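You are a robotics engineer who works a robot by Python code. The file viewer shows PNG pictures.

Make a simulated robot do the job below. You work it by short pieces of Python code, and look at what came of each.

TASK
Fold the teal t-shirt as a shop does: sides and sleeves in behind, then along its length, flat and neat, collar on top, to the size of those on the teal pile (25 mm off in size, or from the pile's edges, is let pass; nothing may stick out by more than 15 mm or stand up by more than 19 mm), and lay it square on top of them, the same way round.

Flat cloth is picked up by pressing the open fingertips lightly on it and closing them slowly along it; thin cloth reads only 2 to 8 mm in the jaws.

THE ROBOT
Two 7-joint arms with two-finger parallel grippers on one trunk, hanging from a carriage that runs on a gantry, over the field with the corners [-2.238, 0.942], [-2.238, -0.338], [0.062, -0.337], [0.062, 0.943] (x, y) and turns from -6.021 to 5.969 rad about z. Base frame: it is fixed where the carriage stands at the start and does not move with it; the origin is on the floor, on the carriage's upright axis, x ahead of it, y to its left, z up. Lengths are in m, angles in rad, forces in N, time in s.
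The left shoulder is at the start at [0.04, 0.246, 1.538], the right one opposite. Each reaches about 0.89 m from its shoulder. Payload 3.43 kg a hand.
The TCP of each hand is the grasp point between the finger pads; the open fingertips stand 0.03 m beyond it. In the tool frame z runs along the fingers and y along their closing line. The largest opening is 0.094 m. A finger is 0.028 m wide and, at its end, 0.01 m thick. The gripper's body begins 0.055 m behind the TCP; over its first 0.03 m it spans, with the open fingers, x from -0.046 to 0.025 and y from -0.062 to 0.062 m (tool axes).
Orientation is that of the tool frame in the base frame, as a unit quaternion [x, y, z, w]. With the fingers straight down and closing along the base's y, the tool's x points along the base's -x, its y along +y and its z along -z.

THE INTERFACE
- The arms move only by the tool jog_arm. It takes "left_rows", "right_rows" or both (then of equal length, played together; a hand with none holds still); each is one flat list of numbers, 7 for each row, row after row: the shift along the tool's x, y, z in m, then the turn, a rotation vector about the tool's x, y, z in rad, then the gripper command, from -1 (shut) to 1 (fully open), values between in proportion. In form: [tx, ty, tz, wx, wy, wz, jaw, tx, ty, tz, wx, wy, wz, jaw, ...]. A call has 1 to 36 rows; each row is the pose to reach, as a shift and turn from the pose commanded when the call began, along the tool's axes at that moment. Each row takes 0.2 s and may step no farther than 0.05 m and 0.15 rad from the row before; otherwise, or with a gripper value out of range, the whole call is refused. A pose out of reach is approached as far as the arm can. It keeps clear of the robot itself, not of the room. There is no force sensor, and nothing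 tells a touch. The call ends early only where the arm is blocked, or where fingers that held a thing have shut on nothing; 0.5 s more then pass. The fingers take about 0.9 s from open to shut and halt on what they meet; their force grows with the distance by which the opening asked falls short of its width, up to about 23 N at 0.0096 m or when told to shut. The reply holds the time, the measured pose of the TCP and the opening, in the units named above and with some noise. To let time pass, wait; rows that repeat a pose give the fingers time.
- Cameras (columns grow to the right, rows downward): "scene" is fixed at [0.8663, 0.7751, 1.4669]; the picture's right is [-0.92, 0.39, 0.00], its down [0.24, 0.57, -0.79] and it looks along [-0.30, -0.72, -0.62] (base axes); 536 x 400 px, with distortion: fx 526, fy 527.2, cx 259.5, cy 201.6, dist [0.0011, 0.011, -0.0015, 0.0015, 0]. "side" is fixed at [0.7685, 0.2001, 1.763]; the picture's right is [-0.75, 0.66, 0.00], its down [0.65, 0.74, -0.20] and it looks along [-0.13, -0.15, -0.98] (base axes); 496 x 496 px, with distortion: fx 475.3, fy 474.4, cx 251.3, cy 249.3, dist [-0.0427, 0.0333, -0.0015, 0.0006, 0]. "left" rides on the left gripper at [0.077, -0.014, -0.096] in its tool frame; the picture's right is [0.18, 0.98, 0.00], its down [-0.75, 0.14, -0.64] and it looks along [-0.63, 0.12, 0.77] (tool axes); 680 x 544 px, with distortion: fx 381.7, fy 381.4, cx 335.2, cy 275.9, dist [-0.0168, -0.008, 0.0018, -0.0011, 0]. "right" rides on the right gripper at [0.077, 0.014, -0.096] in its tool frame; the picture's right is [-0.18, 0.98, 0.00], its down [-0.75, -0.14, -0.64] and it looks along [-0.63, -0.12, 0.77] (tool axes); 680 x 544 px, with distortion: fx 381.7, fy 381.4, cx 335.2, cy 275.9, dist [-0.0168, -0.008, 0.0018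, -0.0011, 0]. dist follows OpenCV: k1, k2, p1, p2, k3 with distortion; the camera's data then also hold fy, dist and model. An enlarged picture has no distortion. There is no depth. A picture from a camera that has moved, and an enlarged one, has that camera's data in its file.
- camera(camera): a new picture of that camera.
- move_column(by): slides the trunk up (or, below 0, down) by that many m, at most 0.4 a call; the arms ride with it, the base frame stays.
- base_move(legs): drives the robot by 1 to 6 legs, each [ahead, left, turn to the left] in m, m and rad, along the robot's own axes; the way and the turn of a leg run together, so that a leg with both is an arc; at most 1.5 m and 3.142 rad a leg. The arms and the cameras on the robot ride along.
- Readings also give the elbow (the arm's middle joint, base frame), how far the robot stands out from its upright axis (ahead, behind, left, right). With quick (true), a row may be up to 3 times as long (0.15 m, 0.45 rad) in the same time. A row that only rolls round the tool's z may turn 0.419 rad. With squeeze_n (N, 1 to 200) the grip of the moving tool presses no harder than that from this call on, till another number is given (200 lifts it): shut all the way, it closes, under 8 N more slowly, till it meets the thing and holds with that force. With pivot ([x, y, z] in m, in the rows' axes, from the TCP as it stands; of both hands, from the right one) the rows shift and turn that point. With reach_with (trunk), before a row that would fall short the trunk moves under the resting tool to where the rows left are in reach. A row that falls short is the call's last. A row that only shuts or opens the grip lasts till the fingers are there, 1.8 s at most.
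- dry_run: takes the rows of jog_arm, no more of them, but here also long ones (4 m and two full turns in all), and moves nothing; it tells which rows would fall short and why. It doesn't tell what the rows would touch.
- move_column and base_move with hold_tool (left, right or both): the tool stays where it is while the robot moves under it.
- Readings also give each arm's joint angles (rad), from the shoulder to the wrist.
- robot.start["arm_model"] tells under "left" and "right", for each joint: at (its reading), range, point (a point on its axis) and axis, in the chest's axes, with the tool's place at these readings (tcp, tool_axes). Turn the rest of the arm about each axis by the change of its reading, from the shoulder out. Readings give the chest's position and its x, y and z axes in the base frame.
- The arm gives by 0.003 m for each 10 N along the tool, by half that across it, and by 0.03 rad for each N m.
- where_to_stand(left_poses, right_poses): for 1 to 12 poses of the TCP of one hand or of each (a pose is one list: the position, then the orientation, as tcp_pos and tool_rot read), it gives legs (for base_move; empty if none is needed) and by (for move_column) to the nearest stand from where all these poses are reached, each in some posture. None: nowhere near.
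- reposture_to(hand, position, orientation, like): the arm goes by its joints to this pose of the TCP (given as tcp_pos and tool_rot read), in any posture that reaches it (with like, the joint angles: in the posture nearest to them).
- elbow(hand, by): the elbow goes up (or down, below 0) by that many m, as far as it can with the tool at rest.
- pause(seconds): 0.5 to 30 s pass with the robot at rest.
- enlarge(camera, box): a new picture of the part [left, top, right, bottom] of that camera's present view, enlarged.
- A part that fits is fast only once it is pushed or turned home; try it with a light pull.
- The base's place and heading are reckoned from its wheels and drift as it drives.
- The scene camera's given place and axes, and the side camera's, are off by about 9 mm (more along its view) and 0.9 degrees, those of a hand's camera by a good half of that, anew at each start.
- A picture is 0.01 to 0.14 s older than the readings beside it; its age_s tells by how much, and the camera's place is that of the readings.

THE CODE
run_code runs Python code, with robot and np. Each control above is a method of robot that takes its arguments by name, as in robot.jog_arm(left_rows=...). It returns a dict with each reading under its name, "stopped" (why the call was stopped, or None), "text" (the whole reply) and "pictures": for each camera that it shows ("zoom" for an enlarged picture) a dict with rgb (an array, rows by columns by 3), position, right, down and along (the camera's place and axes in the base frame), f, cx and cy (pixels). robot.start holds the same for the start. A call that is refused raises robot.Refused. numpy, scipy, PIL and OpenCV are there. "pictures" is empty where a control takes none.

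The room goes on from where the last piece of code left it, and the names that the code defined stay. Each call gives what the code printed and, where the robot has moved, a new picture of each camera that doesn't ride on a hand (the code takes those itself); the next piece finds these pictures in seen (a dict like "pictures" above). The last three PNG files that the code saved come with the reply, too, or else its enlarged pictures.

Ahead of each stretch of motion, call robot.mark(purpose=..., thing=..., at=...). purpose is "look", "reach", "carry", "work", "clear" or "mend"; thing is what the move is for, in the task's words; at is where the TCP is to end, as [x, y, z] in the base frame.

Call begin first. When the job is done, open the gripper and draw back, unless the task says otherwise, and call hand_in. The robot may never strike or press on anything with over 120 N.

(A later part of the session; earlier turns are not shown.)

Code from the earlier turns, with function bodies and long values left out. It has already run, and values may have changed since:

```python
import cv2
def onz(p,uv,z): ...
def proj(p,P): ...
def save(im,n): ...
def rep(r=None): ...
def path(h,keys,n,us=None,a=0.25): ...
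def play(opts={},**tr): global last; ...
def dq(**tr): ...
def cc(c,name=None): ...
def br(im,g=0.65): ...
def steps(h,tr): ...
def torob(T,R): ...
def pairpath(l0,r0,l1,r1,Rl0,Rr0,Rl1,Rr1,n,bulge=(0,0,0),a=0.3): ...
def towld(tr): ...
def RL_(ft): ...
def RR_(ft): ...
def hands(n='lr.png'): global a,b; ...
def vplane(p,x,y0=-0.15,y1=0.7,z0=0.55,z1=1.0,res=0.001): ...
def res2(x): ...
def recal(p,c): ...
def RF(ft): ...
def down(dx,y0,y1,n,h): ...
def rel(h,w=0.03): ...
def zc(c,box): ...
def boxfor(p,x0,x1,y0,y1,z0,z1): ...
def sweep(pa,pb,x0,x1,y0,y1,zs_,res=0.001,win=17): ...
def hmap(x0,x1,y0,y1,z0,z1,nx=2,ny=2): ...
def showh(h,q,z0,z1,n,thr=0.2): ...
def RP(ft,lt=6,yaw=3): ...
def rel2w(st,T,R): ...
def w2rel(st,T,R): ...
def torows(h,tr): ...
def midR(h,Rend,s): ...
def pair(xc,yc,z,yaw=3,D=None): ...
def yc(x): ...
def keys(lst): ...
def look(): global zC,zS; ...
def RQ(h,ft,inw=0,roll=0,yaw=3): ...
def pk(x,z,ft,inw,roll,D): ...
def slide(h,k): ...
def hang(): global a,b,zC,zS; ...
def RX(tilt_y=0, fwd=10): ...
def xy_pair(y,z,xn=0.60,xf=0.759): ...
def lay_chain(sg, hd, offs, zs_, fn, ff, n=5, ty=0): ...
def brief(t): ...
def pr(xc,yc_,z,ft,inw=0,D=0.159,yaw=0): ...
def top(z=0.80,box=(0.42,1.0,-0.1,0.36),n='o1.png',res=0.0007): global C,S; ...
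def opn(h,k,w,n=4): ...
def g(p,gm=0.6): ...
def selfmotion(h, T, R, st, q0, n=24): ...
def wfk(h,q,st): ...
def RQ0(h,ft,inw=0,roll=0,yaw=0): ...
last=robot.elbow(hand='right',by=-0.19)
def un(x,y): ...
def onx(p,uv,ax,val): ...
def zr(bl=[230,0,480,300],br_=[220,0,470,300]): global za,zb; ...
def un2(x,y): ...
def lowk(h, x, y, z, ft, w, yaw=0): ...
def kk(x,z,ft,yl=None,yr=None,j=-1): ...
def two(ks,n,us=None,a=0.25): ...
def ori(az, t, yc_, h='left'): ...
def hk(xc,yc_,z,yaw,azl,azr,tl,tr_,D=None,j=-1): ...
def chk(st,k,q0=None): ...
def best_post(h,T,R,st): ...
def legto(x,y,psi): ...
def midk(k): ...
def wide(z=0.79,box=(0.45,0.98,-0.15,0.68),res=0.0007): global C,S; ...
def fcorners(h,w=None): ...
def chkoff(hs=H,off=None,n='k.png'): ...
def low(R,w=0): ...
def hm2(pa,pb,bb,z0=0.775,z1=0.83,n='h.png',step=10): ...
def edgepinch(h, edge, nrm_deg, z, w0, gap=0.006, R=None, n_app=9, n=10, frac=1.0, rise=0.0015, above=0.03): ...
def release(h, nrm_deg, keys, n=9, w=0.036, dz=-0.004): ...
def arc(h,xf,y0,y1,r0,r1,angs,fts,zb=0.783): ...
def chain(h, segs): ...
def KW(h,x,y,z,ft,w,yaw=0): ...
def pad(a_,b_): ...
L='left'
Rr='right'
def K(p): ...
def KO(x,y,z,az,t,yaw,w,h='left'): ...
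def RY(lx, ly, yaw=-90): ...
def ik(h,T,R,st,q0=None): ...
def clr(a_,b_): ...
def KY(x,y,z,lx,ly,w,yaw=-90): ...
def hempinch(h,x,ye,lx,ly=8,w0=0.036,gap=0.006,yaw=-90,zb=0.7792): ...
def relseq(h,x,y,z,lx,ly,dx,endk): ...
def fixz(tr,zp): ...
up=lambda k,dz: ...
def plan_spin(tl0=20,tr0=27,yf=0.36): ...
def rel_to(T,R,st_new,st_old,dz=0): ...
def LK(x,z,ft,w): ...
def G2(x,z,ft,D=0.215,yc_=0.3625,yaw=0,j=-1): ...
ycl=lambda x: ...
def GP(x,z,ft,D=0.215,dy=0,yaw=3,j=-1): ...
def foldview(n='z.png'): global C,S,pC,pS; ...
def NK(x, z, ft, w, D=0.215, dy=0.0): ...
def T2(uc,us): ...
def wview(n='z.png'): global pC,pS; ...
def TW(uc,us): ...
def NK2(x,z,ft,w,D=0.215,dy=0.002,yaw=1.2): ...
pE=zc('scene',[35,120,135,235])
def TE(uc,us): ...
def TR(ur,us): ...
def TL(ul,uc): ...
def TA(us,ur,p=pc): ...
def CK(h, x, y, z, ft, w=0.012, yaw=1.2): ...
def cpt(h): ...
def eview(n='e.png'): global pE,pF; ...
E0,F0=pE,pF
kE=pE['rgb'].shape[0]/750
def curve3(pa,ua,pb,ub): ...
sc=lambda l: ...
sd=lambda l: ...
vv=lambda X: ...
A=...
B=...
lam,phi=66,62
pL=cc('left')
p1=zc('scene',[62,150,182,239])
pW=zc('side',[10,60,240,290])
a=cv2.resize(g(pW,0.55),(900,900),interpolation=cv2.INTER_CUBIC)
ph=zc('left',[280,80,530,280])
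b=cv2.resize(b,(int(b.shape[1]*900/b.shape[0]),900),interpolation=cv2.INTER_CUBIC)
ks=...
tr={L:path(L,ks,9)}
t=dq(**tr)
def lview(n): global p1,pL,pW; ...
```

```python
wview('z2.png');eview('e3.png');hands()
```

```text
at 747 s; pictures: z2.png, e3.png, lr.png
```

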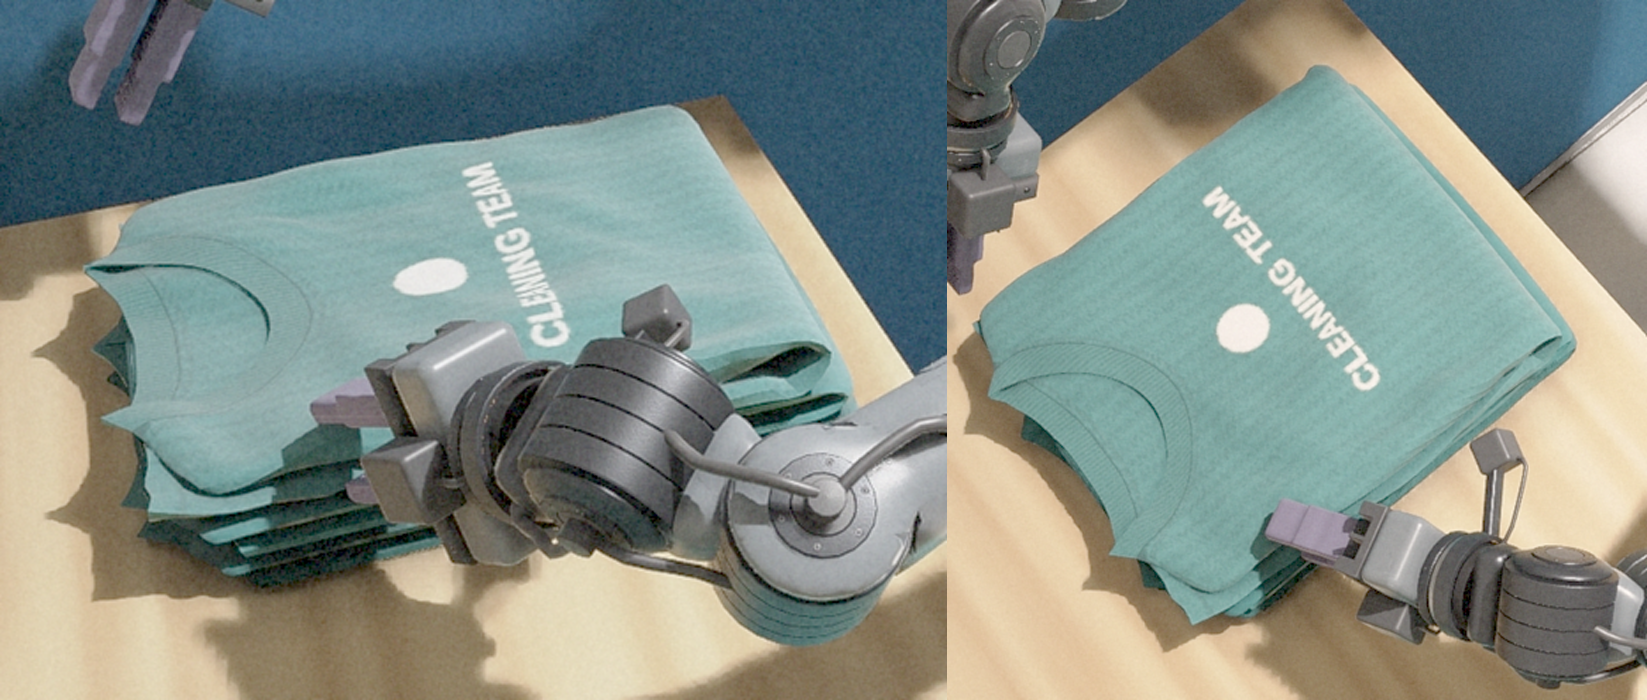

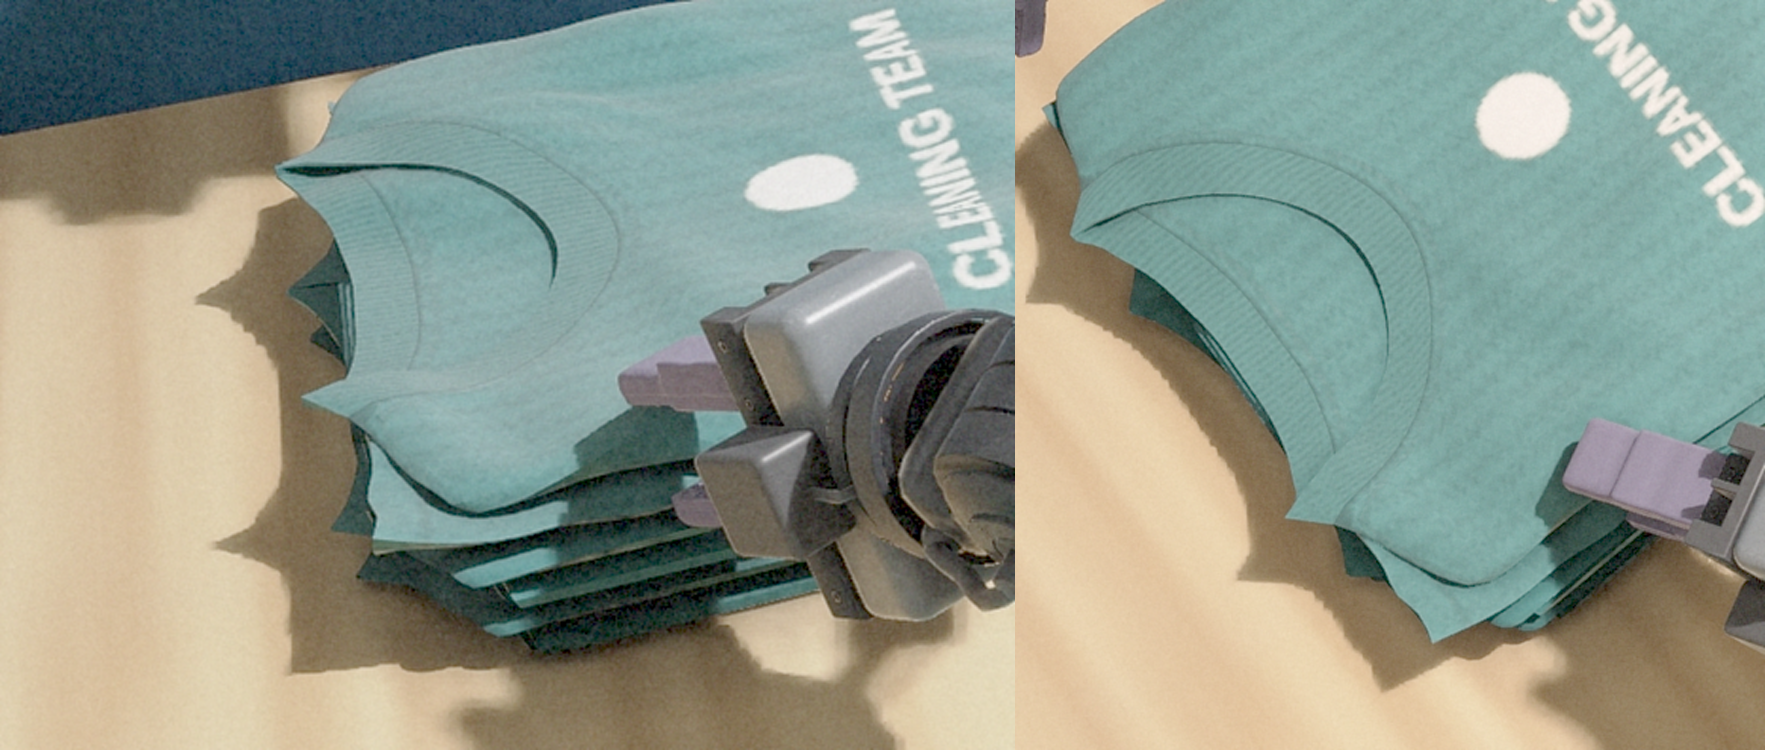

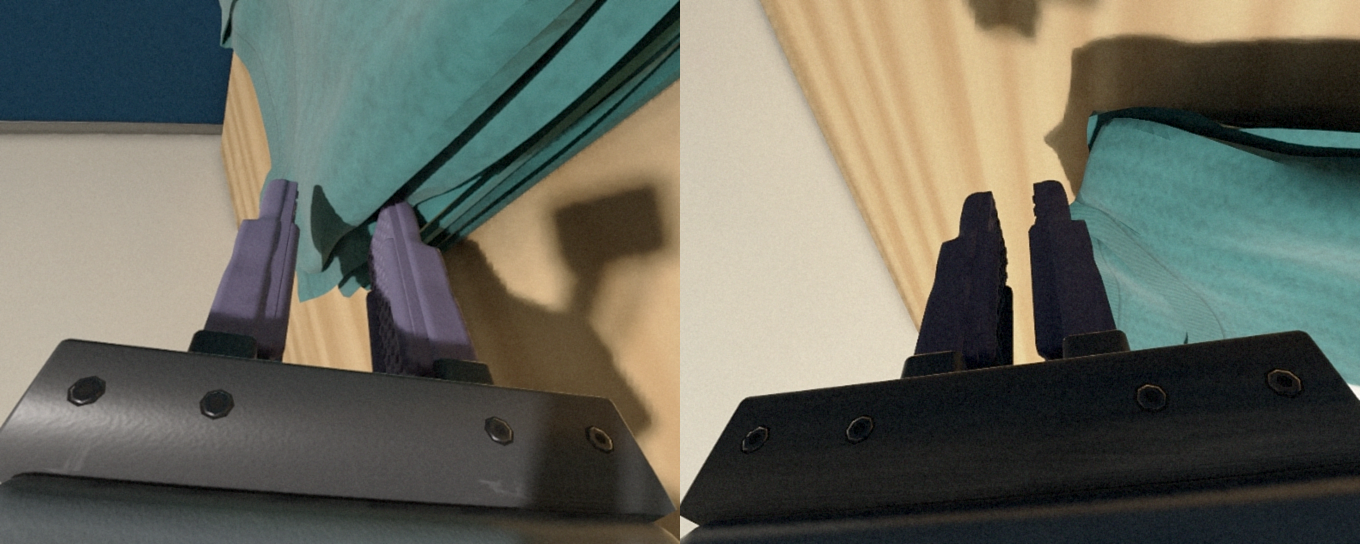

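```python
for nm,uc,us in (('pk Lcollar',(302,398),(1287,517)),('pk Rcollar',(275,167),(1071,235)),('pk Lhem',(373,552),(1434,642)),('pk Lsh',(470,512),(1490,583)),('pk Rhem',(329,103),(1043,110)),('p2 Lcollar',(332,530),(1346,572)),('p2 Rcollar',(288,293),(1130,313)),('p2 Lsh',(470,587),(1505,625)),('p1 Lsh',(500,636),(1525,629))):
    print(nm,TE(uc,us))
print('p1 Lcollar now',onz(pE,[np.array([357,578])*kE,np.array([309,338])*kE],0.784).round(4),'before',onz(E0,[np.array([365,592])*kE],0.784).round(4))
print('p1 hem now',onz(pE,[np.array([535,652])*kE],0.782).round(4),'before',onz(E0,[np.array([555,665])*kE],0.782).round(4))
ph=zc('left',[330,150,470,262]);b=g(ph,0.45)
ps=zc('scene',[85,170,145,215]);a=g(ps,0.45)
save(np.hstack([cv2.resize(b,(int(b.shape[1]*650/b.shape[0]),650)),cv2.resize(a,(int(a.shape[1]*650/a.shape[0]),650),interpolation=cv2.INTER_CUBIC)]),'c1.png')
```

```text
pk Lcollar (array([ 0.9192, -0.2   ,  0.835 ]), array([0.0002, 0.0002]))
pk Rcollar (array([ 0.9158, -0.35  ,  0.8334]), array([0.0004, 0.0004]))
pk Lhem (array([ 0.9076, -0.1274,  0.8227]), array([0.0004, 0.0004]))
pk Lsh (array([ 0.8771, -0.1304,  0.8272]), array([0.0012, 0.0012]))
pk Rhem (array([ 0.8948, -0.4073,  0.823 ]), array([0.0006, 0.0006]))
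p2 Lcollar (array([ 0.9209, -0.183 ,  0.7951]), array([0.0002, 0.0002]))
p2 Rcollar (array([ 0.9224, -0.3284,  0.7959]), array([0.001, 0.001]))
p2 Lsh (array([ 0.8837, -0.1195,  0.8078]), array([0.0002, 0.0002]))
p1 Lsh (array([ 0.8799, -0.1196,  0.7872]), array([0.0013, 0.0013]))
p1 Lcollar now [[ 0.9168 -0.1701  0.784 ]
 [ 0.9182 -0.3156  0.784 ]] before [[ 0.9152 -0.1618  0.784 ]]
p1 hem now [[ 0.8698 -0.114   0.782 ]] before [[ 0.865  -0.1053  0.782 ]]
at 747 s; pictures: c1.png
```

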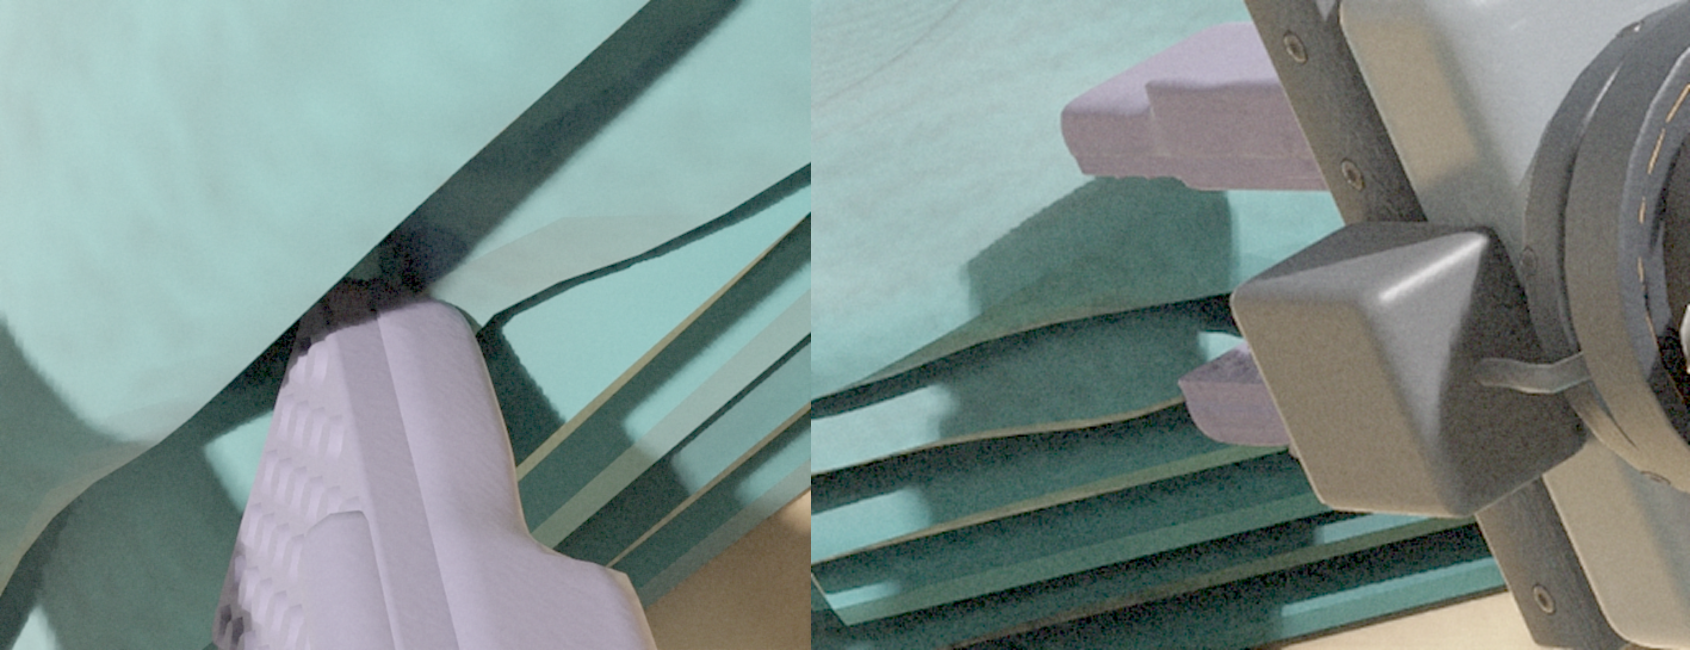

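```python
ks=[CK(Rr,0.835,-0.428,0.872,30,0.008,3),CK(Rr,0.800,-0.440,0.835,26,0.006,3),CK(Rr,0.792,-0.438,0.787,25,0.006,3)]
tr={Rr:path(Rr,ks,11)}
t=dq(**tr);print(brief(t),steps(Rr,tr[Rr]))
print('R edge in side view at z=.83',onz(pW,np.array([(130,312),(200,268),(270,212),(330,160),(400,118)])*496/900,0.83).round(3))
q,m,sp=ik(Rr,ks[-1][0],ks[-1][1],(0.0584,-0.1886,-0.019,1.16),last['right_joint angles']);print(q.round(2),min(p[1]-r for p,r in sp),min(p[2]-r for p,r in sp))
if 'every row' in t:
    robot.mark(purpose='mend',thing='teal pile with the folded t-shirt, pushed back square',at=[0.791,-0.438,0.82])
    play(**tr);rep()
pR=cc('right');save(g(pR,0.5),'r1.png');wview('z3.png')
```

```text
every row is in reach (np.float64(0.0194), 0.029)
R edge in side view at z=.83 [[ 0.827 -0.409  0.83 ]
 [ 0.783 -0.405  0.83 ]
 [ 0.734 -0.406  0.83 ]
 [ 0.691 -0.41   0.83 ]
 [ 0.646 -0.405  0.83 ]]
[ 0.92  0.2  -0.24  0.86 -0.87 -1.16 -0.68] -0.5470647363627925 0.846250971847027
t 750.0 stopped None base [0.0584, -0.1886, -0.019] chest [0.0564, -0.1883, 1.1599] out [0.77, 0.09, 0.36, 0.34]
  left tip [ 0.8115 -0.1277  0.8448] err [ 0.6 -0.3 -0.4] rot err [ 0.001 -0.001 -0.001] w 0.0299 q [0.953, -0.086, 0.705, 0.539, -1.058, -0.935, 1.059] el [0.391, 0.043, 0.983]
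  right tip [ 0.8043 -0.4378  0.7915] err [ 0.4 -0.4 -1.1] rot err [-0.002 -0.006 -0.002] w 0.0115 q [0.787, 0.037, -0.009, 1.005, -0.29, -1.342, -1.354] el [0.353, -0.452, 0.943]
at 750 s; pictures: scene, side, r1.png, z3.png
```

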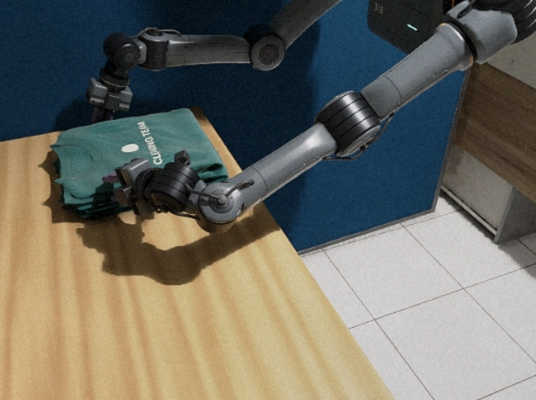

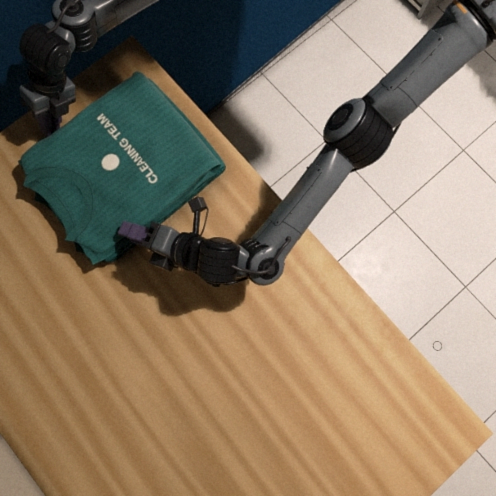

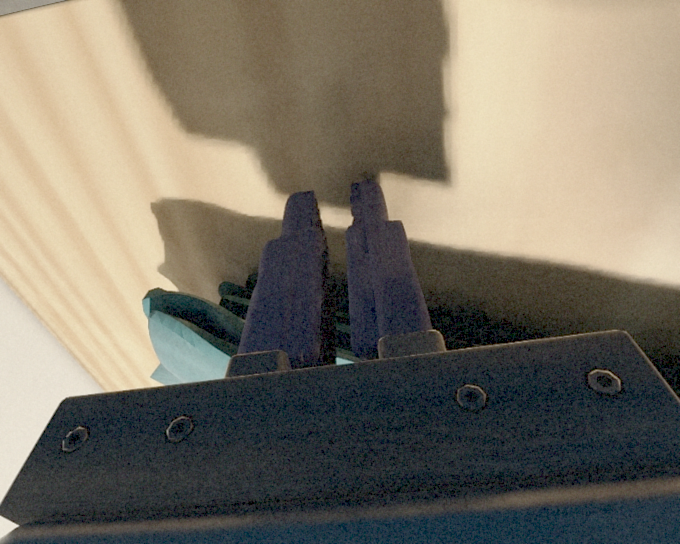

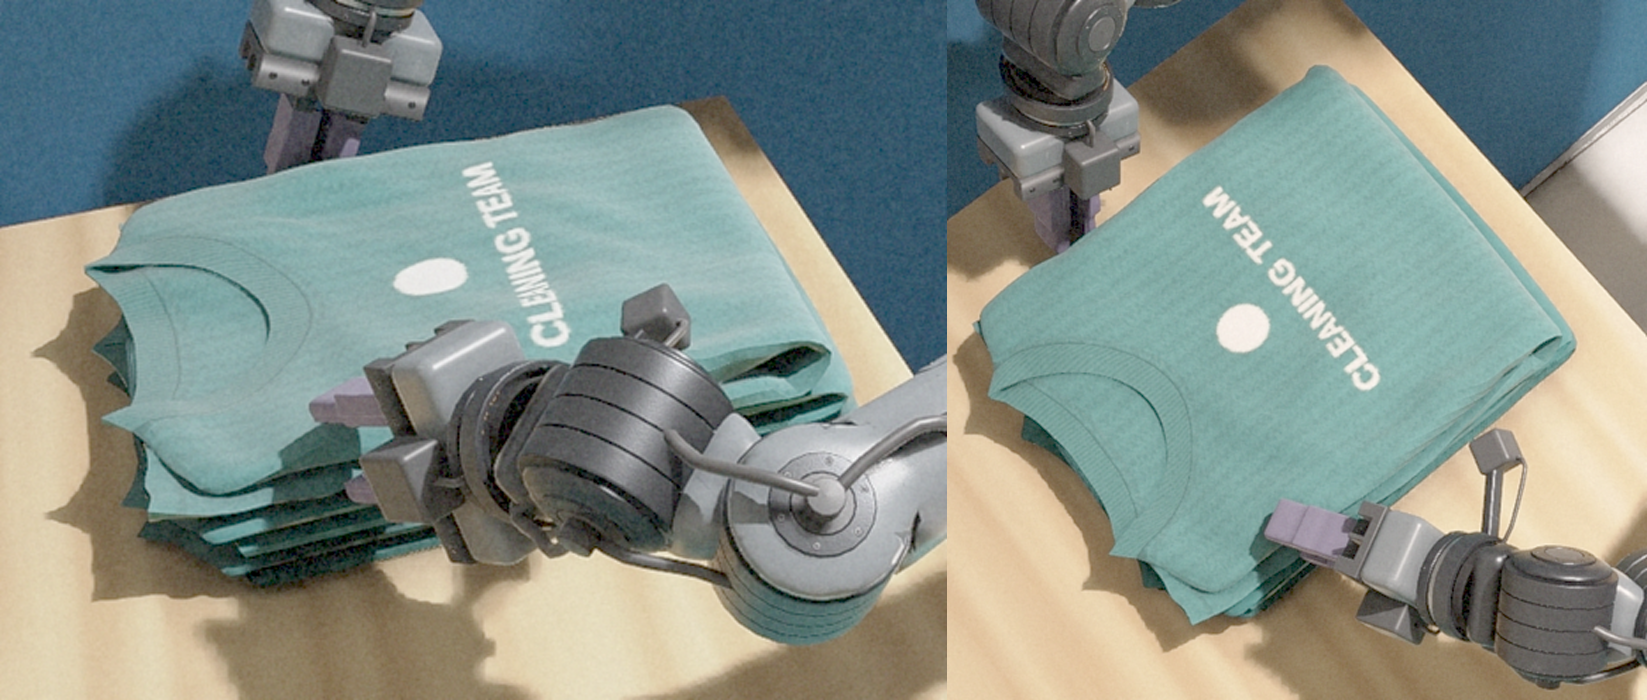

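```python
trR=path(Rr,[CK(Rr,0.792,-0.418,0.789,16,0.006,3),CK(Rr,0.791,-0.396,0.789,16,0.006,3)],12,[0.38,1])
trL=path(L,[lowk(L,0.808,-0.1215,0.8325,lam,0.030,-phi),lowk(L,0.806,-0.118,0.8355,lam,0.030,-phi),lowk(L,0.805,-0.115,0.8365,lam,0.030,-phi)],12,[0.35,0.6,1])
tr={L:trL,Rr:trR}
t=dq(**tr);print(brief(t))
if 'every row' in t:
    robot.mark(purpose='mend',thing='teal pile with the folded t-shirt, pushed back square',at=[0.795,-0.396,0.822])
    play(**tr);rep()
lview('l2.png');eview('e4.png')
```

```text
every row is in reach
t 752.9 stopped None base [0.0584, -0.1886, -0.019] chest [0.0564, -0.1887, 1.1599] out [0.78, 0.09, 0.37, 0.3]
  left tip [ 0.8082 -0.1208  0.8495] err [ 0.4 -0.4 -0.7] rot err [ 0.001  0.001 -0.002] w 0.0299 q [0.946, -0.086, 0.716, 0.574, -1.101, -0.956, 1.1] el [0.39, 0.044, 0.98]
  right tip [ 0.804  -0.3973  0.7919] err [ 0.5 -1.9 -0.7] rot err [-0.001 -0.002 -0.001] w 0.0061 q [0.942, -0.021, -0.058, 0.766, -0.25, -1.422, -1.332] el [0.384, -0.431, 0.986]
at 753 s; pictures: scene, side, l2.png, Wl2.png, e4.png
```

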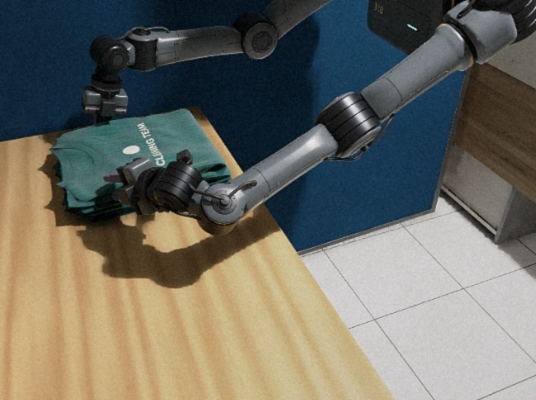

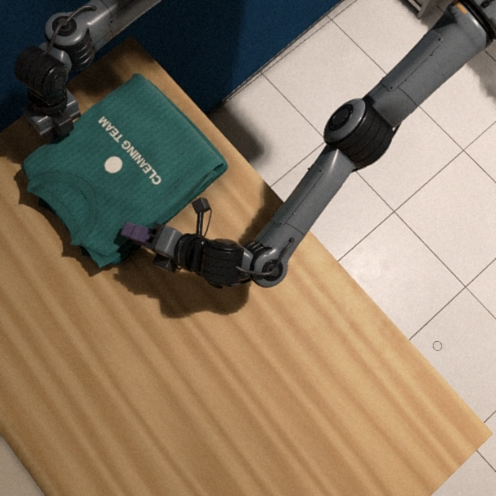

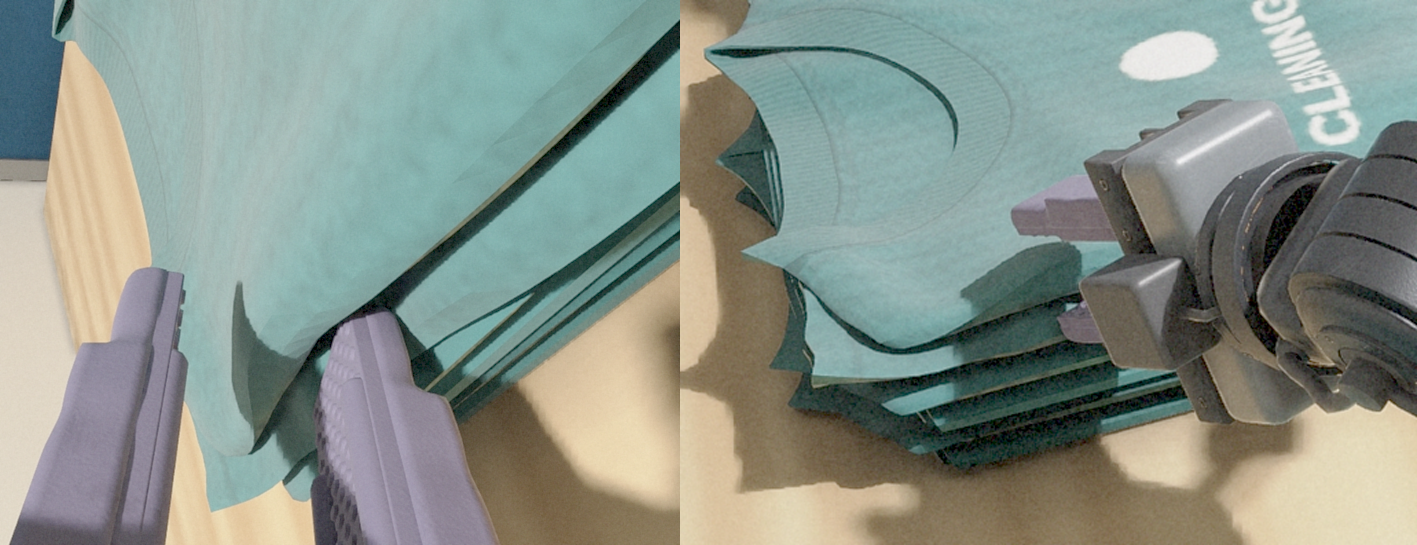

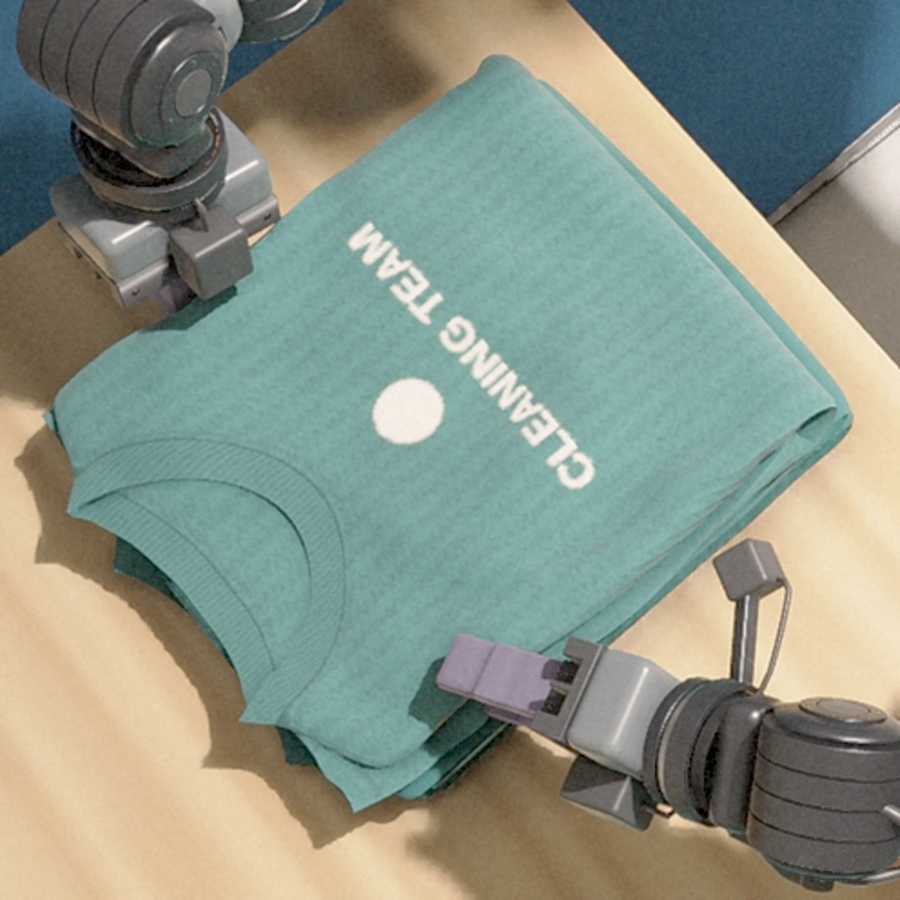

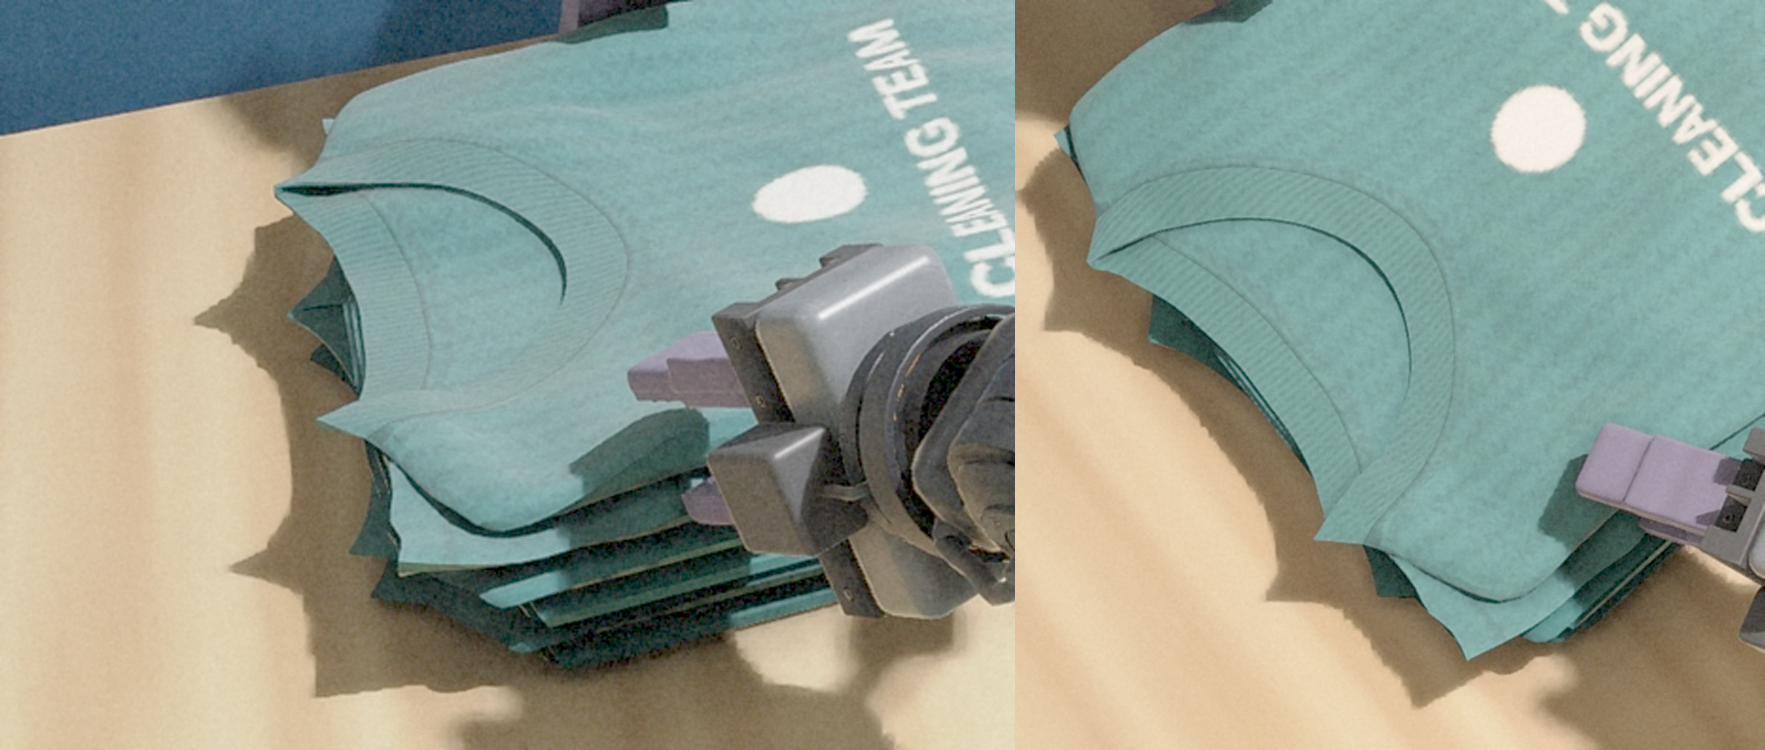

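```python
tr={L:path(L,[lowk(L,0.808,-0.128,0.8355,lam,0.026,-phi)],5)}
t=dq(**tr);print(brief(t))
if 'every row' in t:
    robot.mark(purpose='reach',thing='left edge of the top half of the folded teal t-shirt',at=[0.798,-0.108,0.859])
    play(**tr);rep()
lview('l3.png')
ph=zc('left',[300,130,470,266]);b=g(ph,0.45)
ps=zc('scene',[85,170,145,215]);a=g(ps,0.45)
save(np.hstack([cv2.resize(b,(int(b.shape[1]*650/b.shape[0]),650)),cv2.resize(a,(int(a.shape[1]*650/a.shape[0]),650),interpolation=cv2.INTER_CUBIC)]),'c2.png')
```

```text
every row is in reach
t 754.5 stopped None base [0.0584, -0.1886, -0.019] chest [0.0565, -0.1887, 1.1599] out [0.78, 0.09, 0.35, 0.3]
  left tip [ 0.811  -0.1334  0.8469] err [ 0.5 -0.7 -0.5] rot err [ 0.001 -0.001 -0.001] w 0.027 q [0.948, -0.098, 0.696, 0.559, -1.059, -0.937, 1.073] el [0.39, 0.039, 0.982]
  right tip [ 0.8042 -0.3968  0.7923] err [ 0.7 -1.4 -0.3] rot err [-0.001 -0.002 -0.001] w 0.0061 q [0.942, -0.021, -0.059, 0.764, -0.25, -1.422, -1.332] el [0.384, -0.431, 0.986]
at 754 s; pictures: scene, side, l3.png, Wl3.png, c2.png
```

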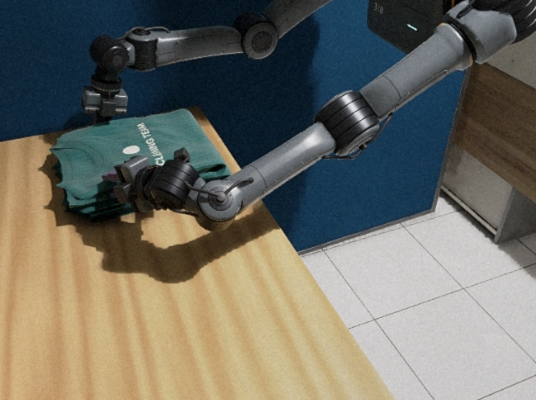

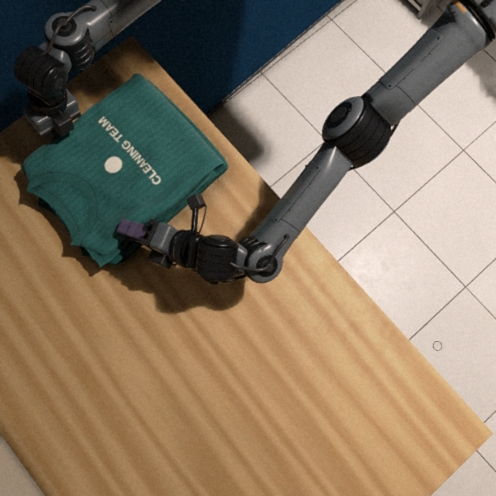

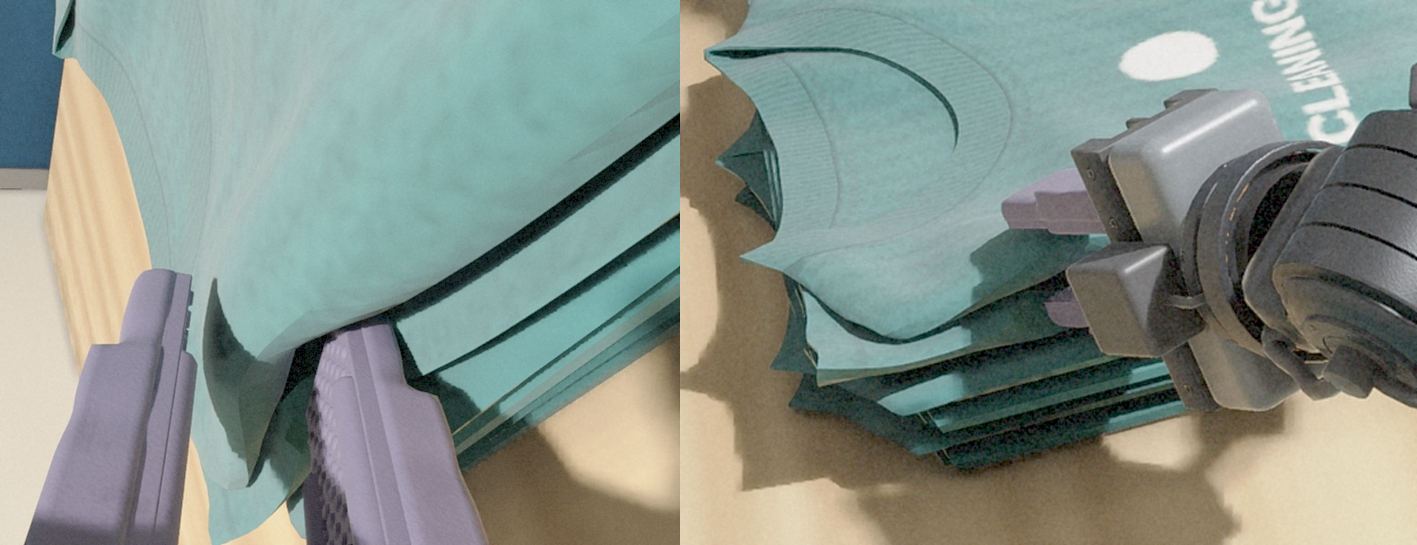

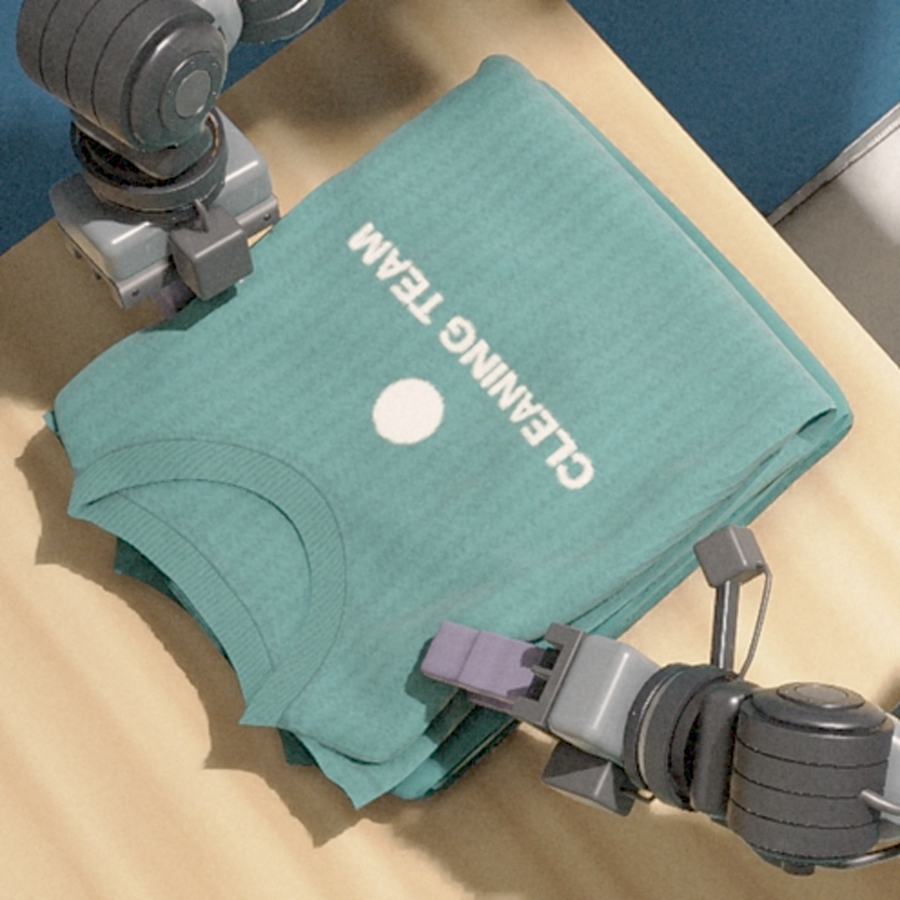

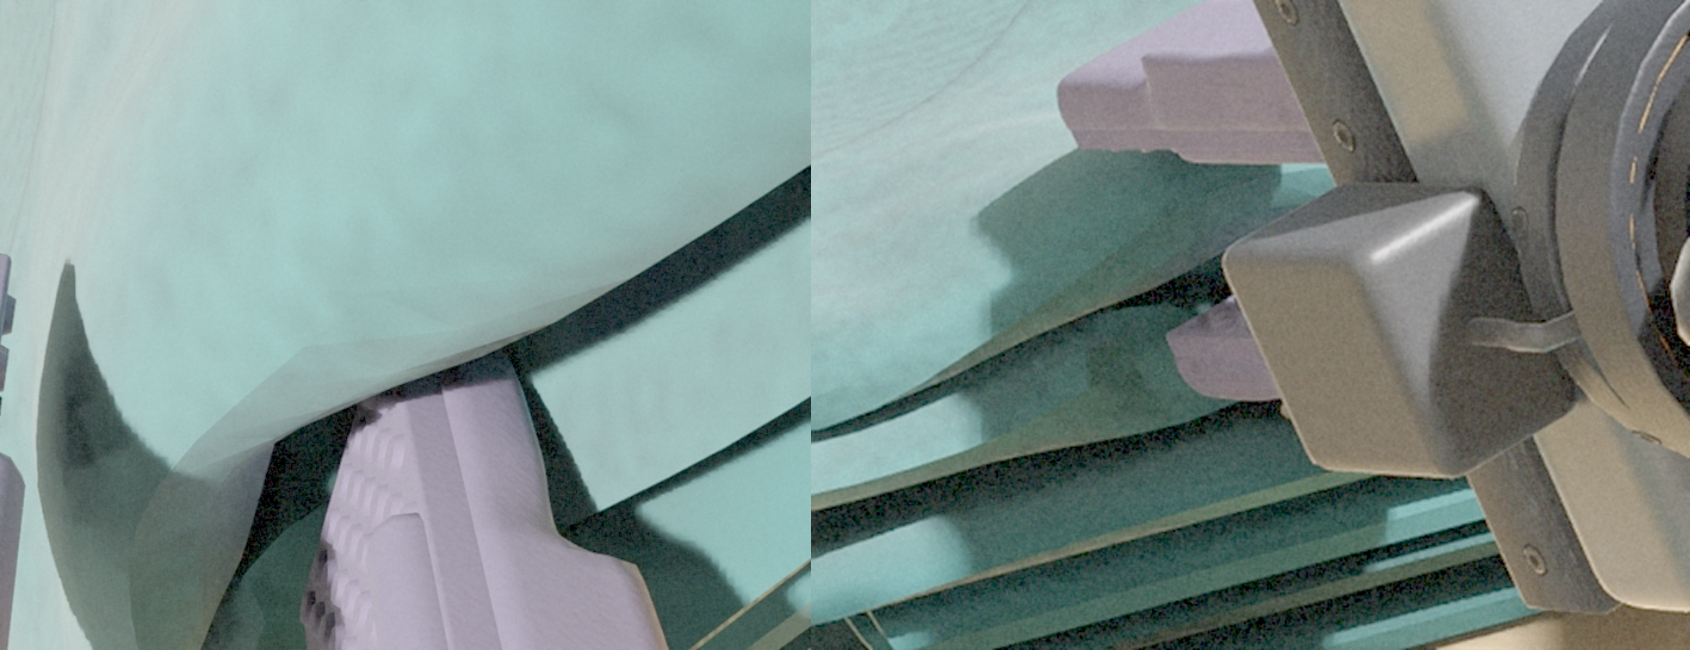

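```python
rows=path(L,[lowk(L,0.808,-0.129,0.8365,lam,0.005,-phi)],5)
rows=[(T,R_,(j if i<4 else -1)) for i,(T,R_,j) in enumerate(rows)]
rows+=[rows[-1]]*3
tr={L:rows}
t=dq(**tr);print(brief(t))
if 'every row' in t:
    robot.mark(purpose='reach',thing='left edge of the top half of the folded teal t-shirt',at=[0.796,-0.105,0.85])
    play(**tr);rep()
ph=zc('left',[250,110,470,286]);b=g(ph,0.45)
ps=zc('scene',[75,160,155,220]);a=g(ps,0.45)
save(np.hstack([cv2.resize(b,(int(b.shape[1]*650/b.shape[0]),650)),cv2.resize(a,(int(a.shape[1]*650/a.shape[0]),650),interpolation=cv2.INTER_CUBIC)]),'c3.png')
```

```text
every row is in reach
t 756.8 stopped None base [0.0584, -0.1886, -0.019] chest [0.0564, -0.1887, 1.1599] out [0.78, 0.09, 0.36, 0.3]
  left tip [ 0.8087 -0.1305  0.8384] err [ 0.3 -0.6 -0.4] rot err [-0.002 -0.    -0.002] w 0.0043 q [0.941, -0.089, 0.7, 0.545, -1.059, -0.923, 1.056] el [0.389, 0.042, 0.979]
  right tip [ 0.8041 -0.3969  0.7922] err [ 0.6 -1.5 -0.4] rot err [-0.001 -0.002 -0.001] w 0.0061 q [0.942, -0.021, -0.058, 0.764, -0.25, -1.422, -1.332] el [0.384, -0.431, 0.986]
at 757 s; pictures: scene, side, c3.png
```

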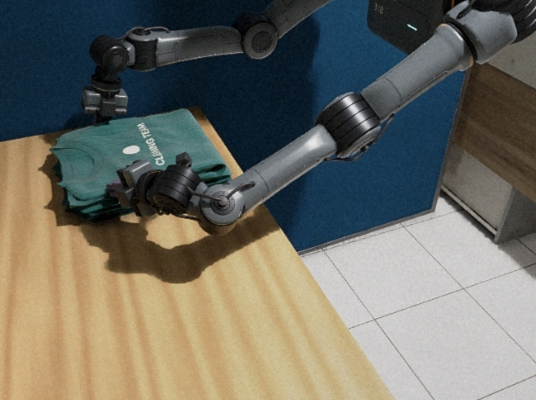

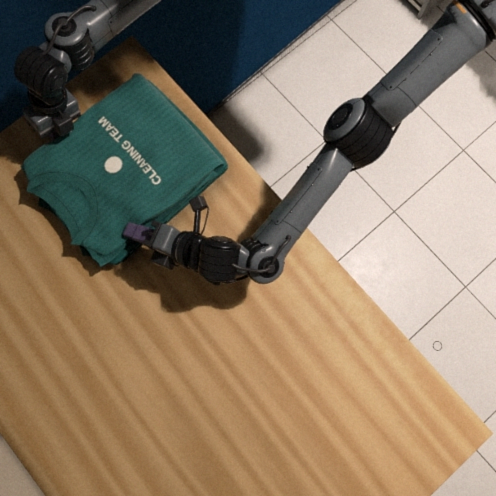

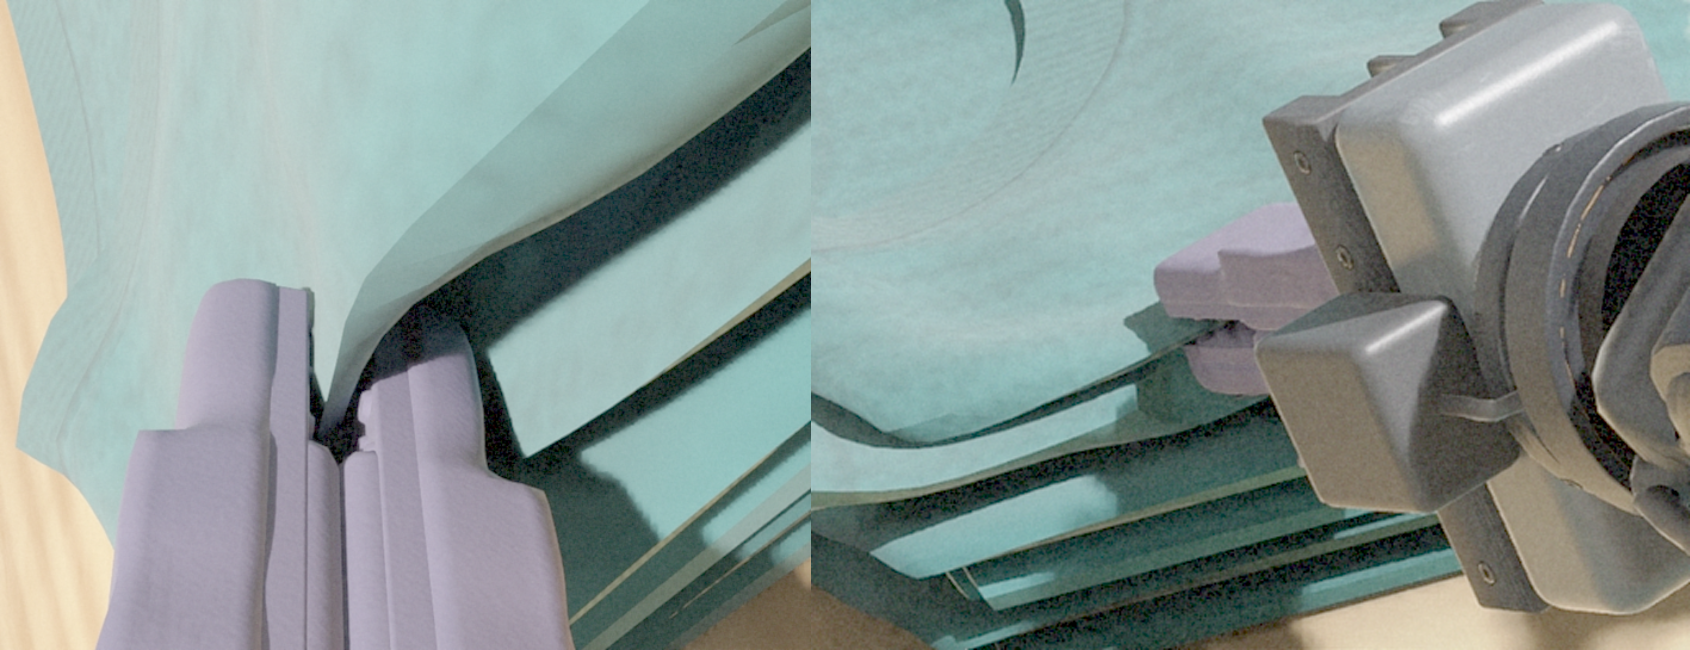

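```python
def LK(x,y,z,w=0.0044): 
    k=lowk(L,x,y,z,lam,w,-phi);return k
tr={L:path(L,[LK(0.809,-0.122,0.842),LK(0.823,-0.113,0.843)],8)}
t=dq(**tr);print(brief(t),tr[L][-1][2])
if 'every row' in t:
    robot.mark(purpose='work',thing='top half of the folded teal t-shirt, drawn over the hem',at=[0.811,-0.09,0.857])
    play(**tr);rep()
lview('l4.png');eview('e5.png')
```

```text
every row is in reach -1.0
t 759.0 stopped None base [0.0584, -0.1886, -0.019] chest [0.0563, -0.1886, 1.1599] out [0.78, 0.09, 0.37, 0.3]
  left tip [ 0.8236 -0.1146  0.8444] err [ 0.2 -0.8 -0.6] rot err [-0.002 -0.    -0.002] w 0.0043 q [1.023, -0.021, 0.724, 0.375, -0.983, -0.908, 0.953] el [0.403, 0.065, 1.003]
  right tip [ 0.804  -0.3966  0.7921] err [ 0.5 -1.1 -0.5] rot err [-0.003 -0.    -0.001] w 0.0061 q [0.942, -0.023, -0.058, 0.764, -0.25, -1.422, -1.332] el [0.384, -0.431, 0.986]
at 761 s; pictures: scene, side, l4.png, Wl4.png, e5.png
```

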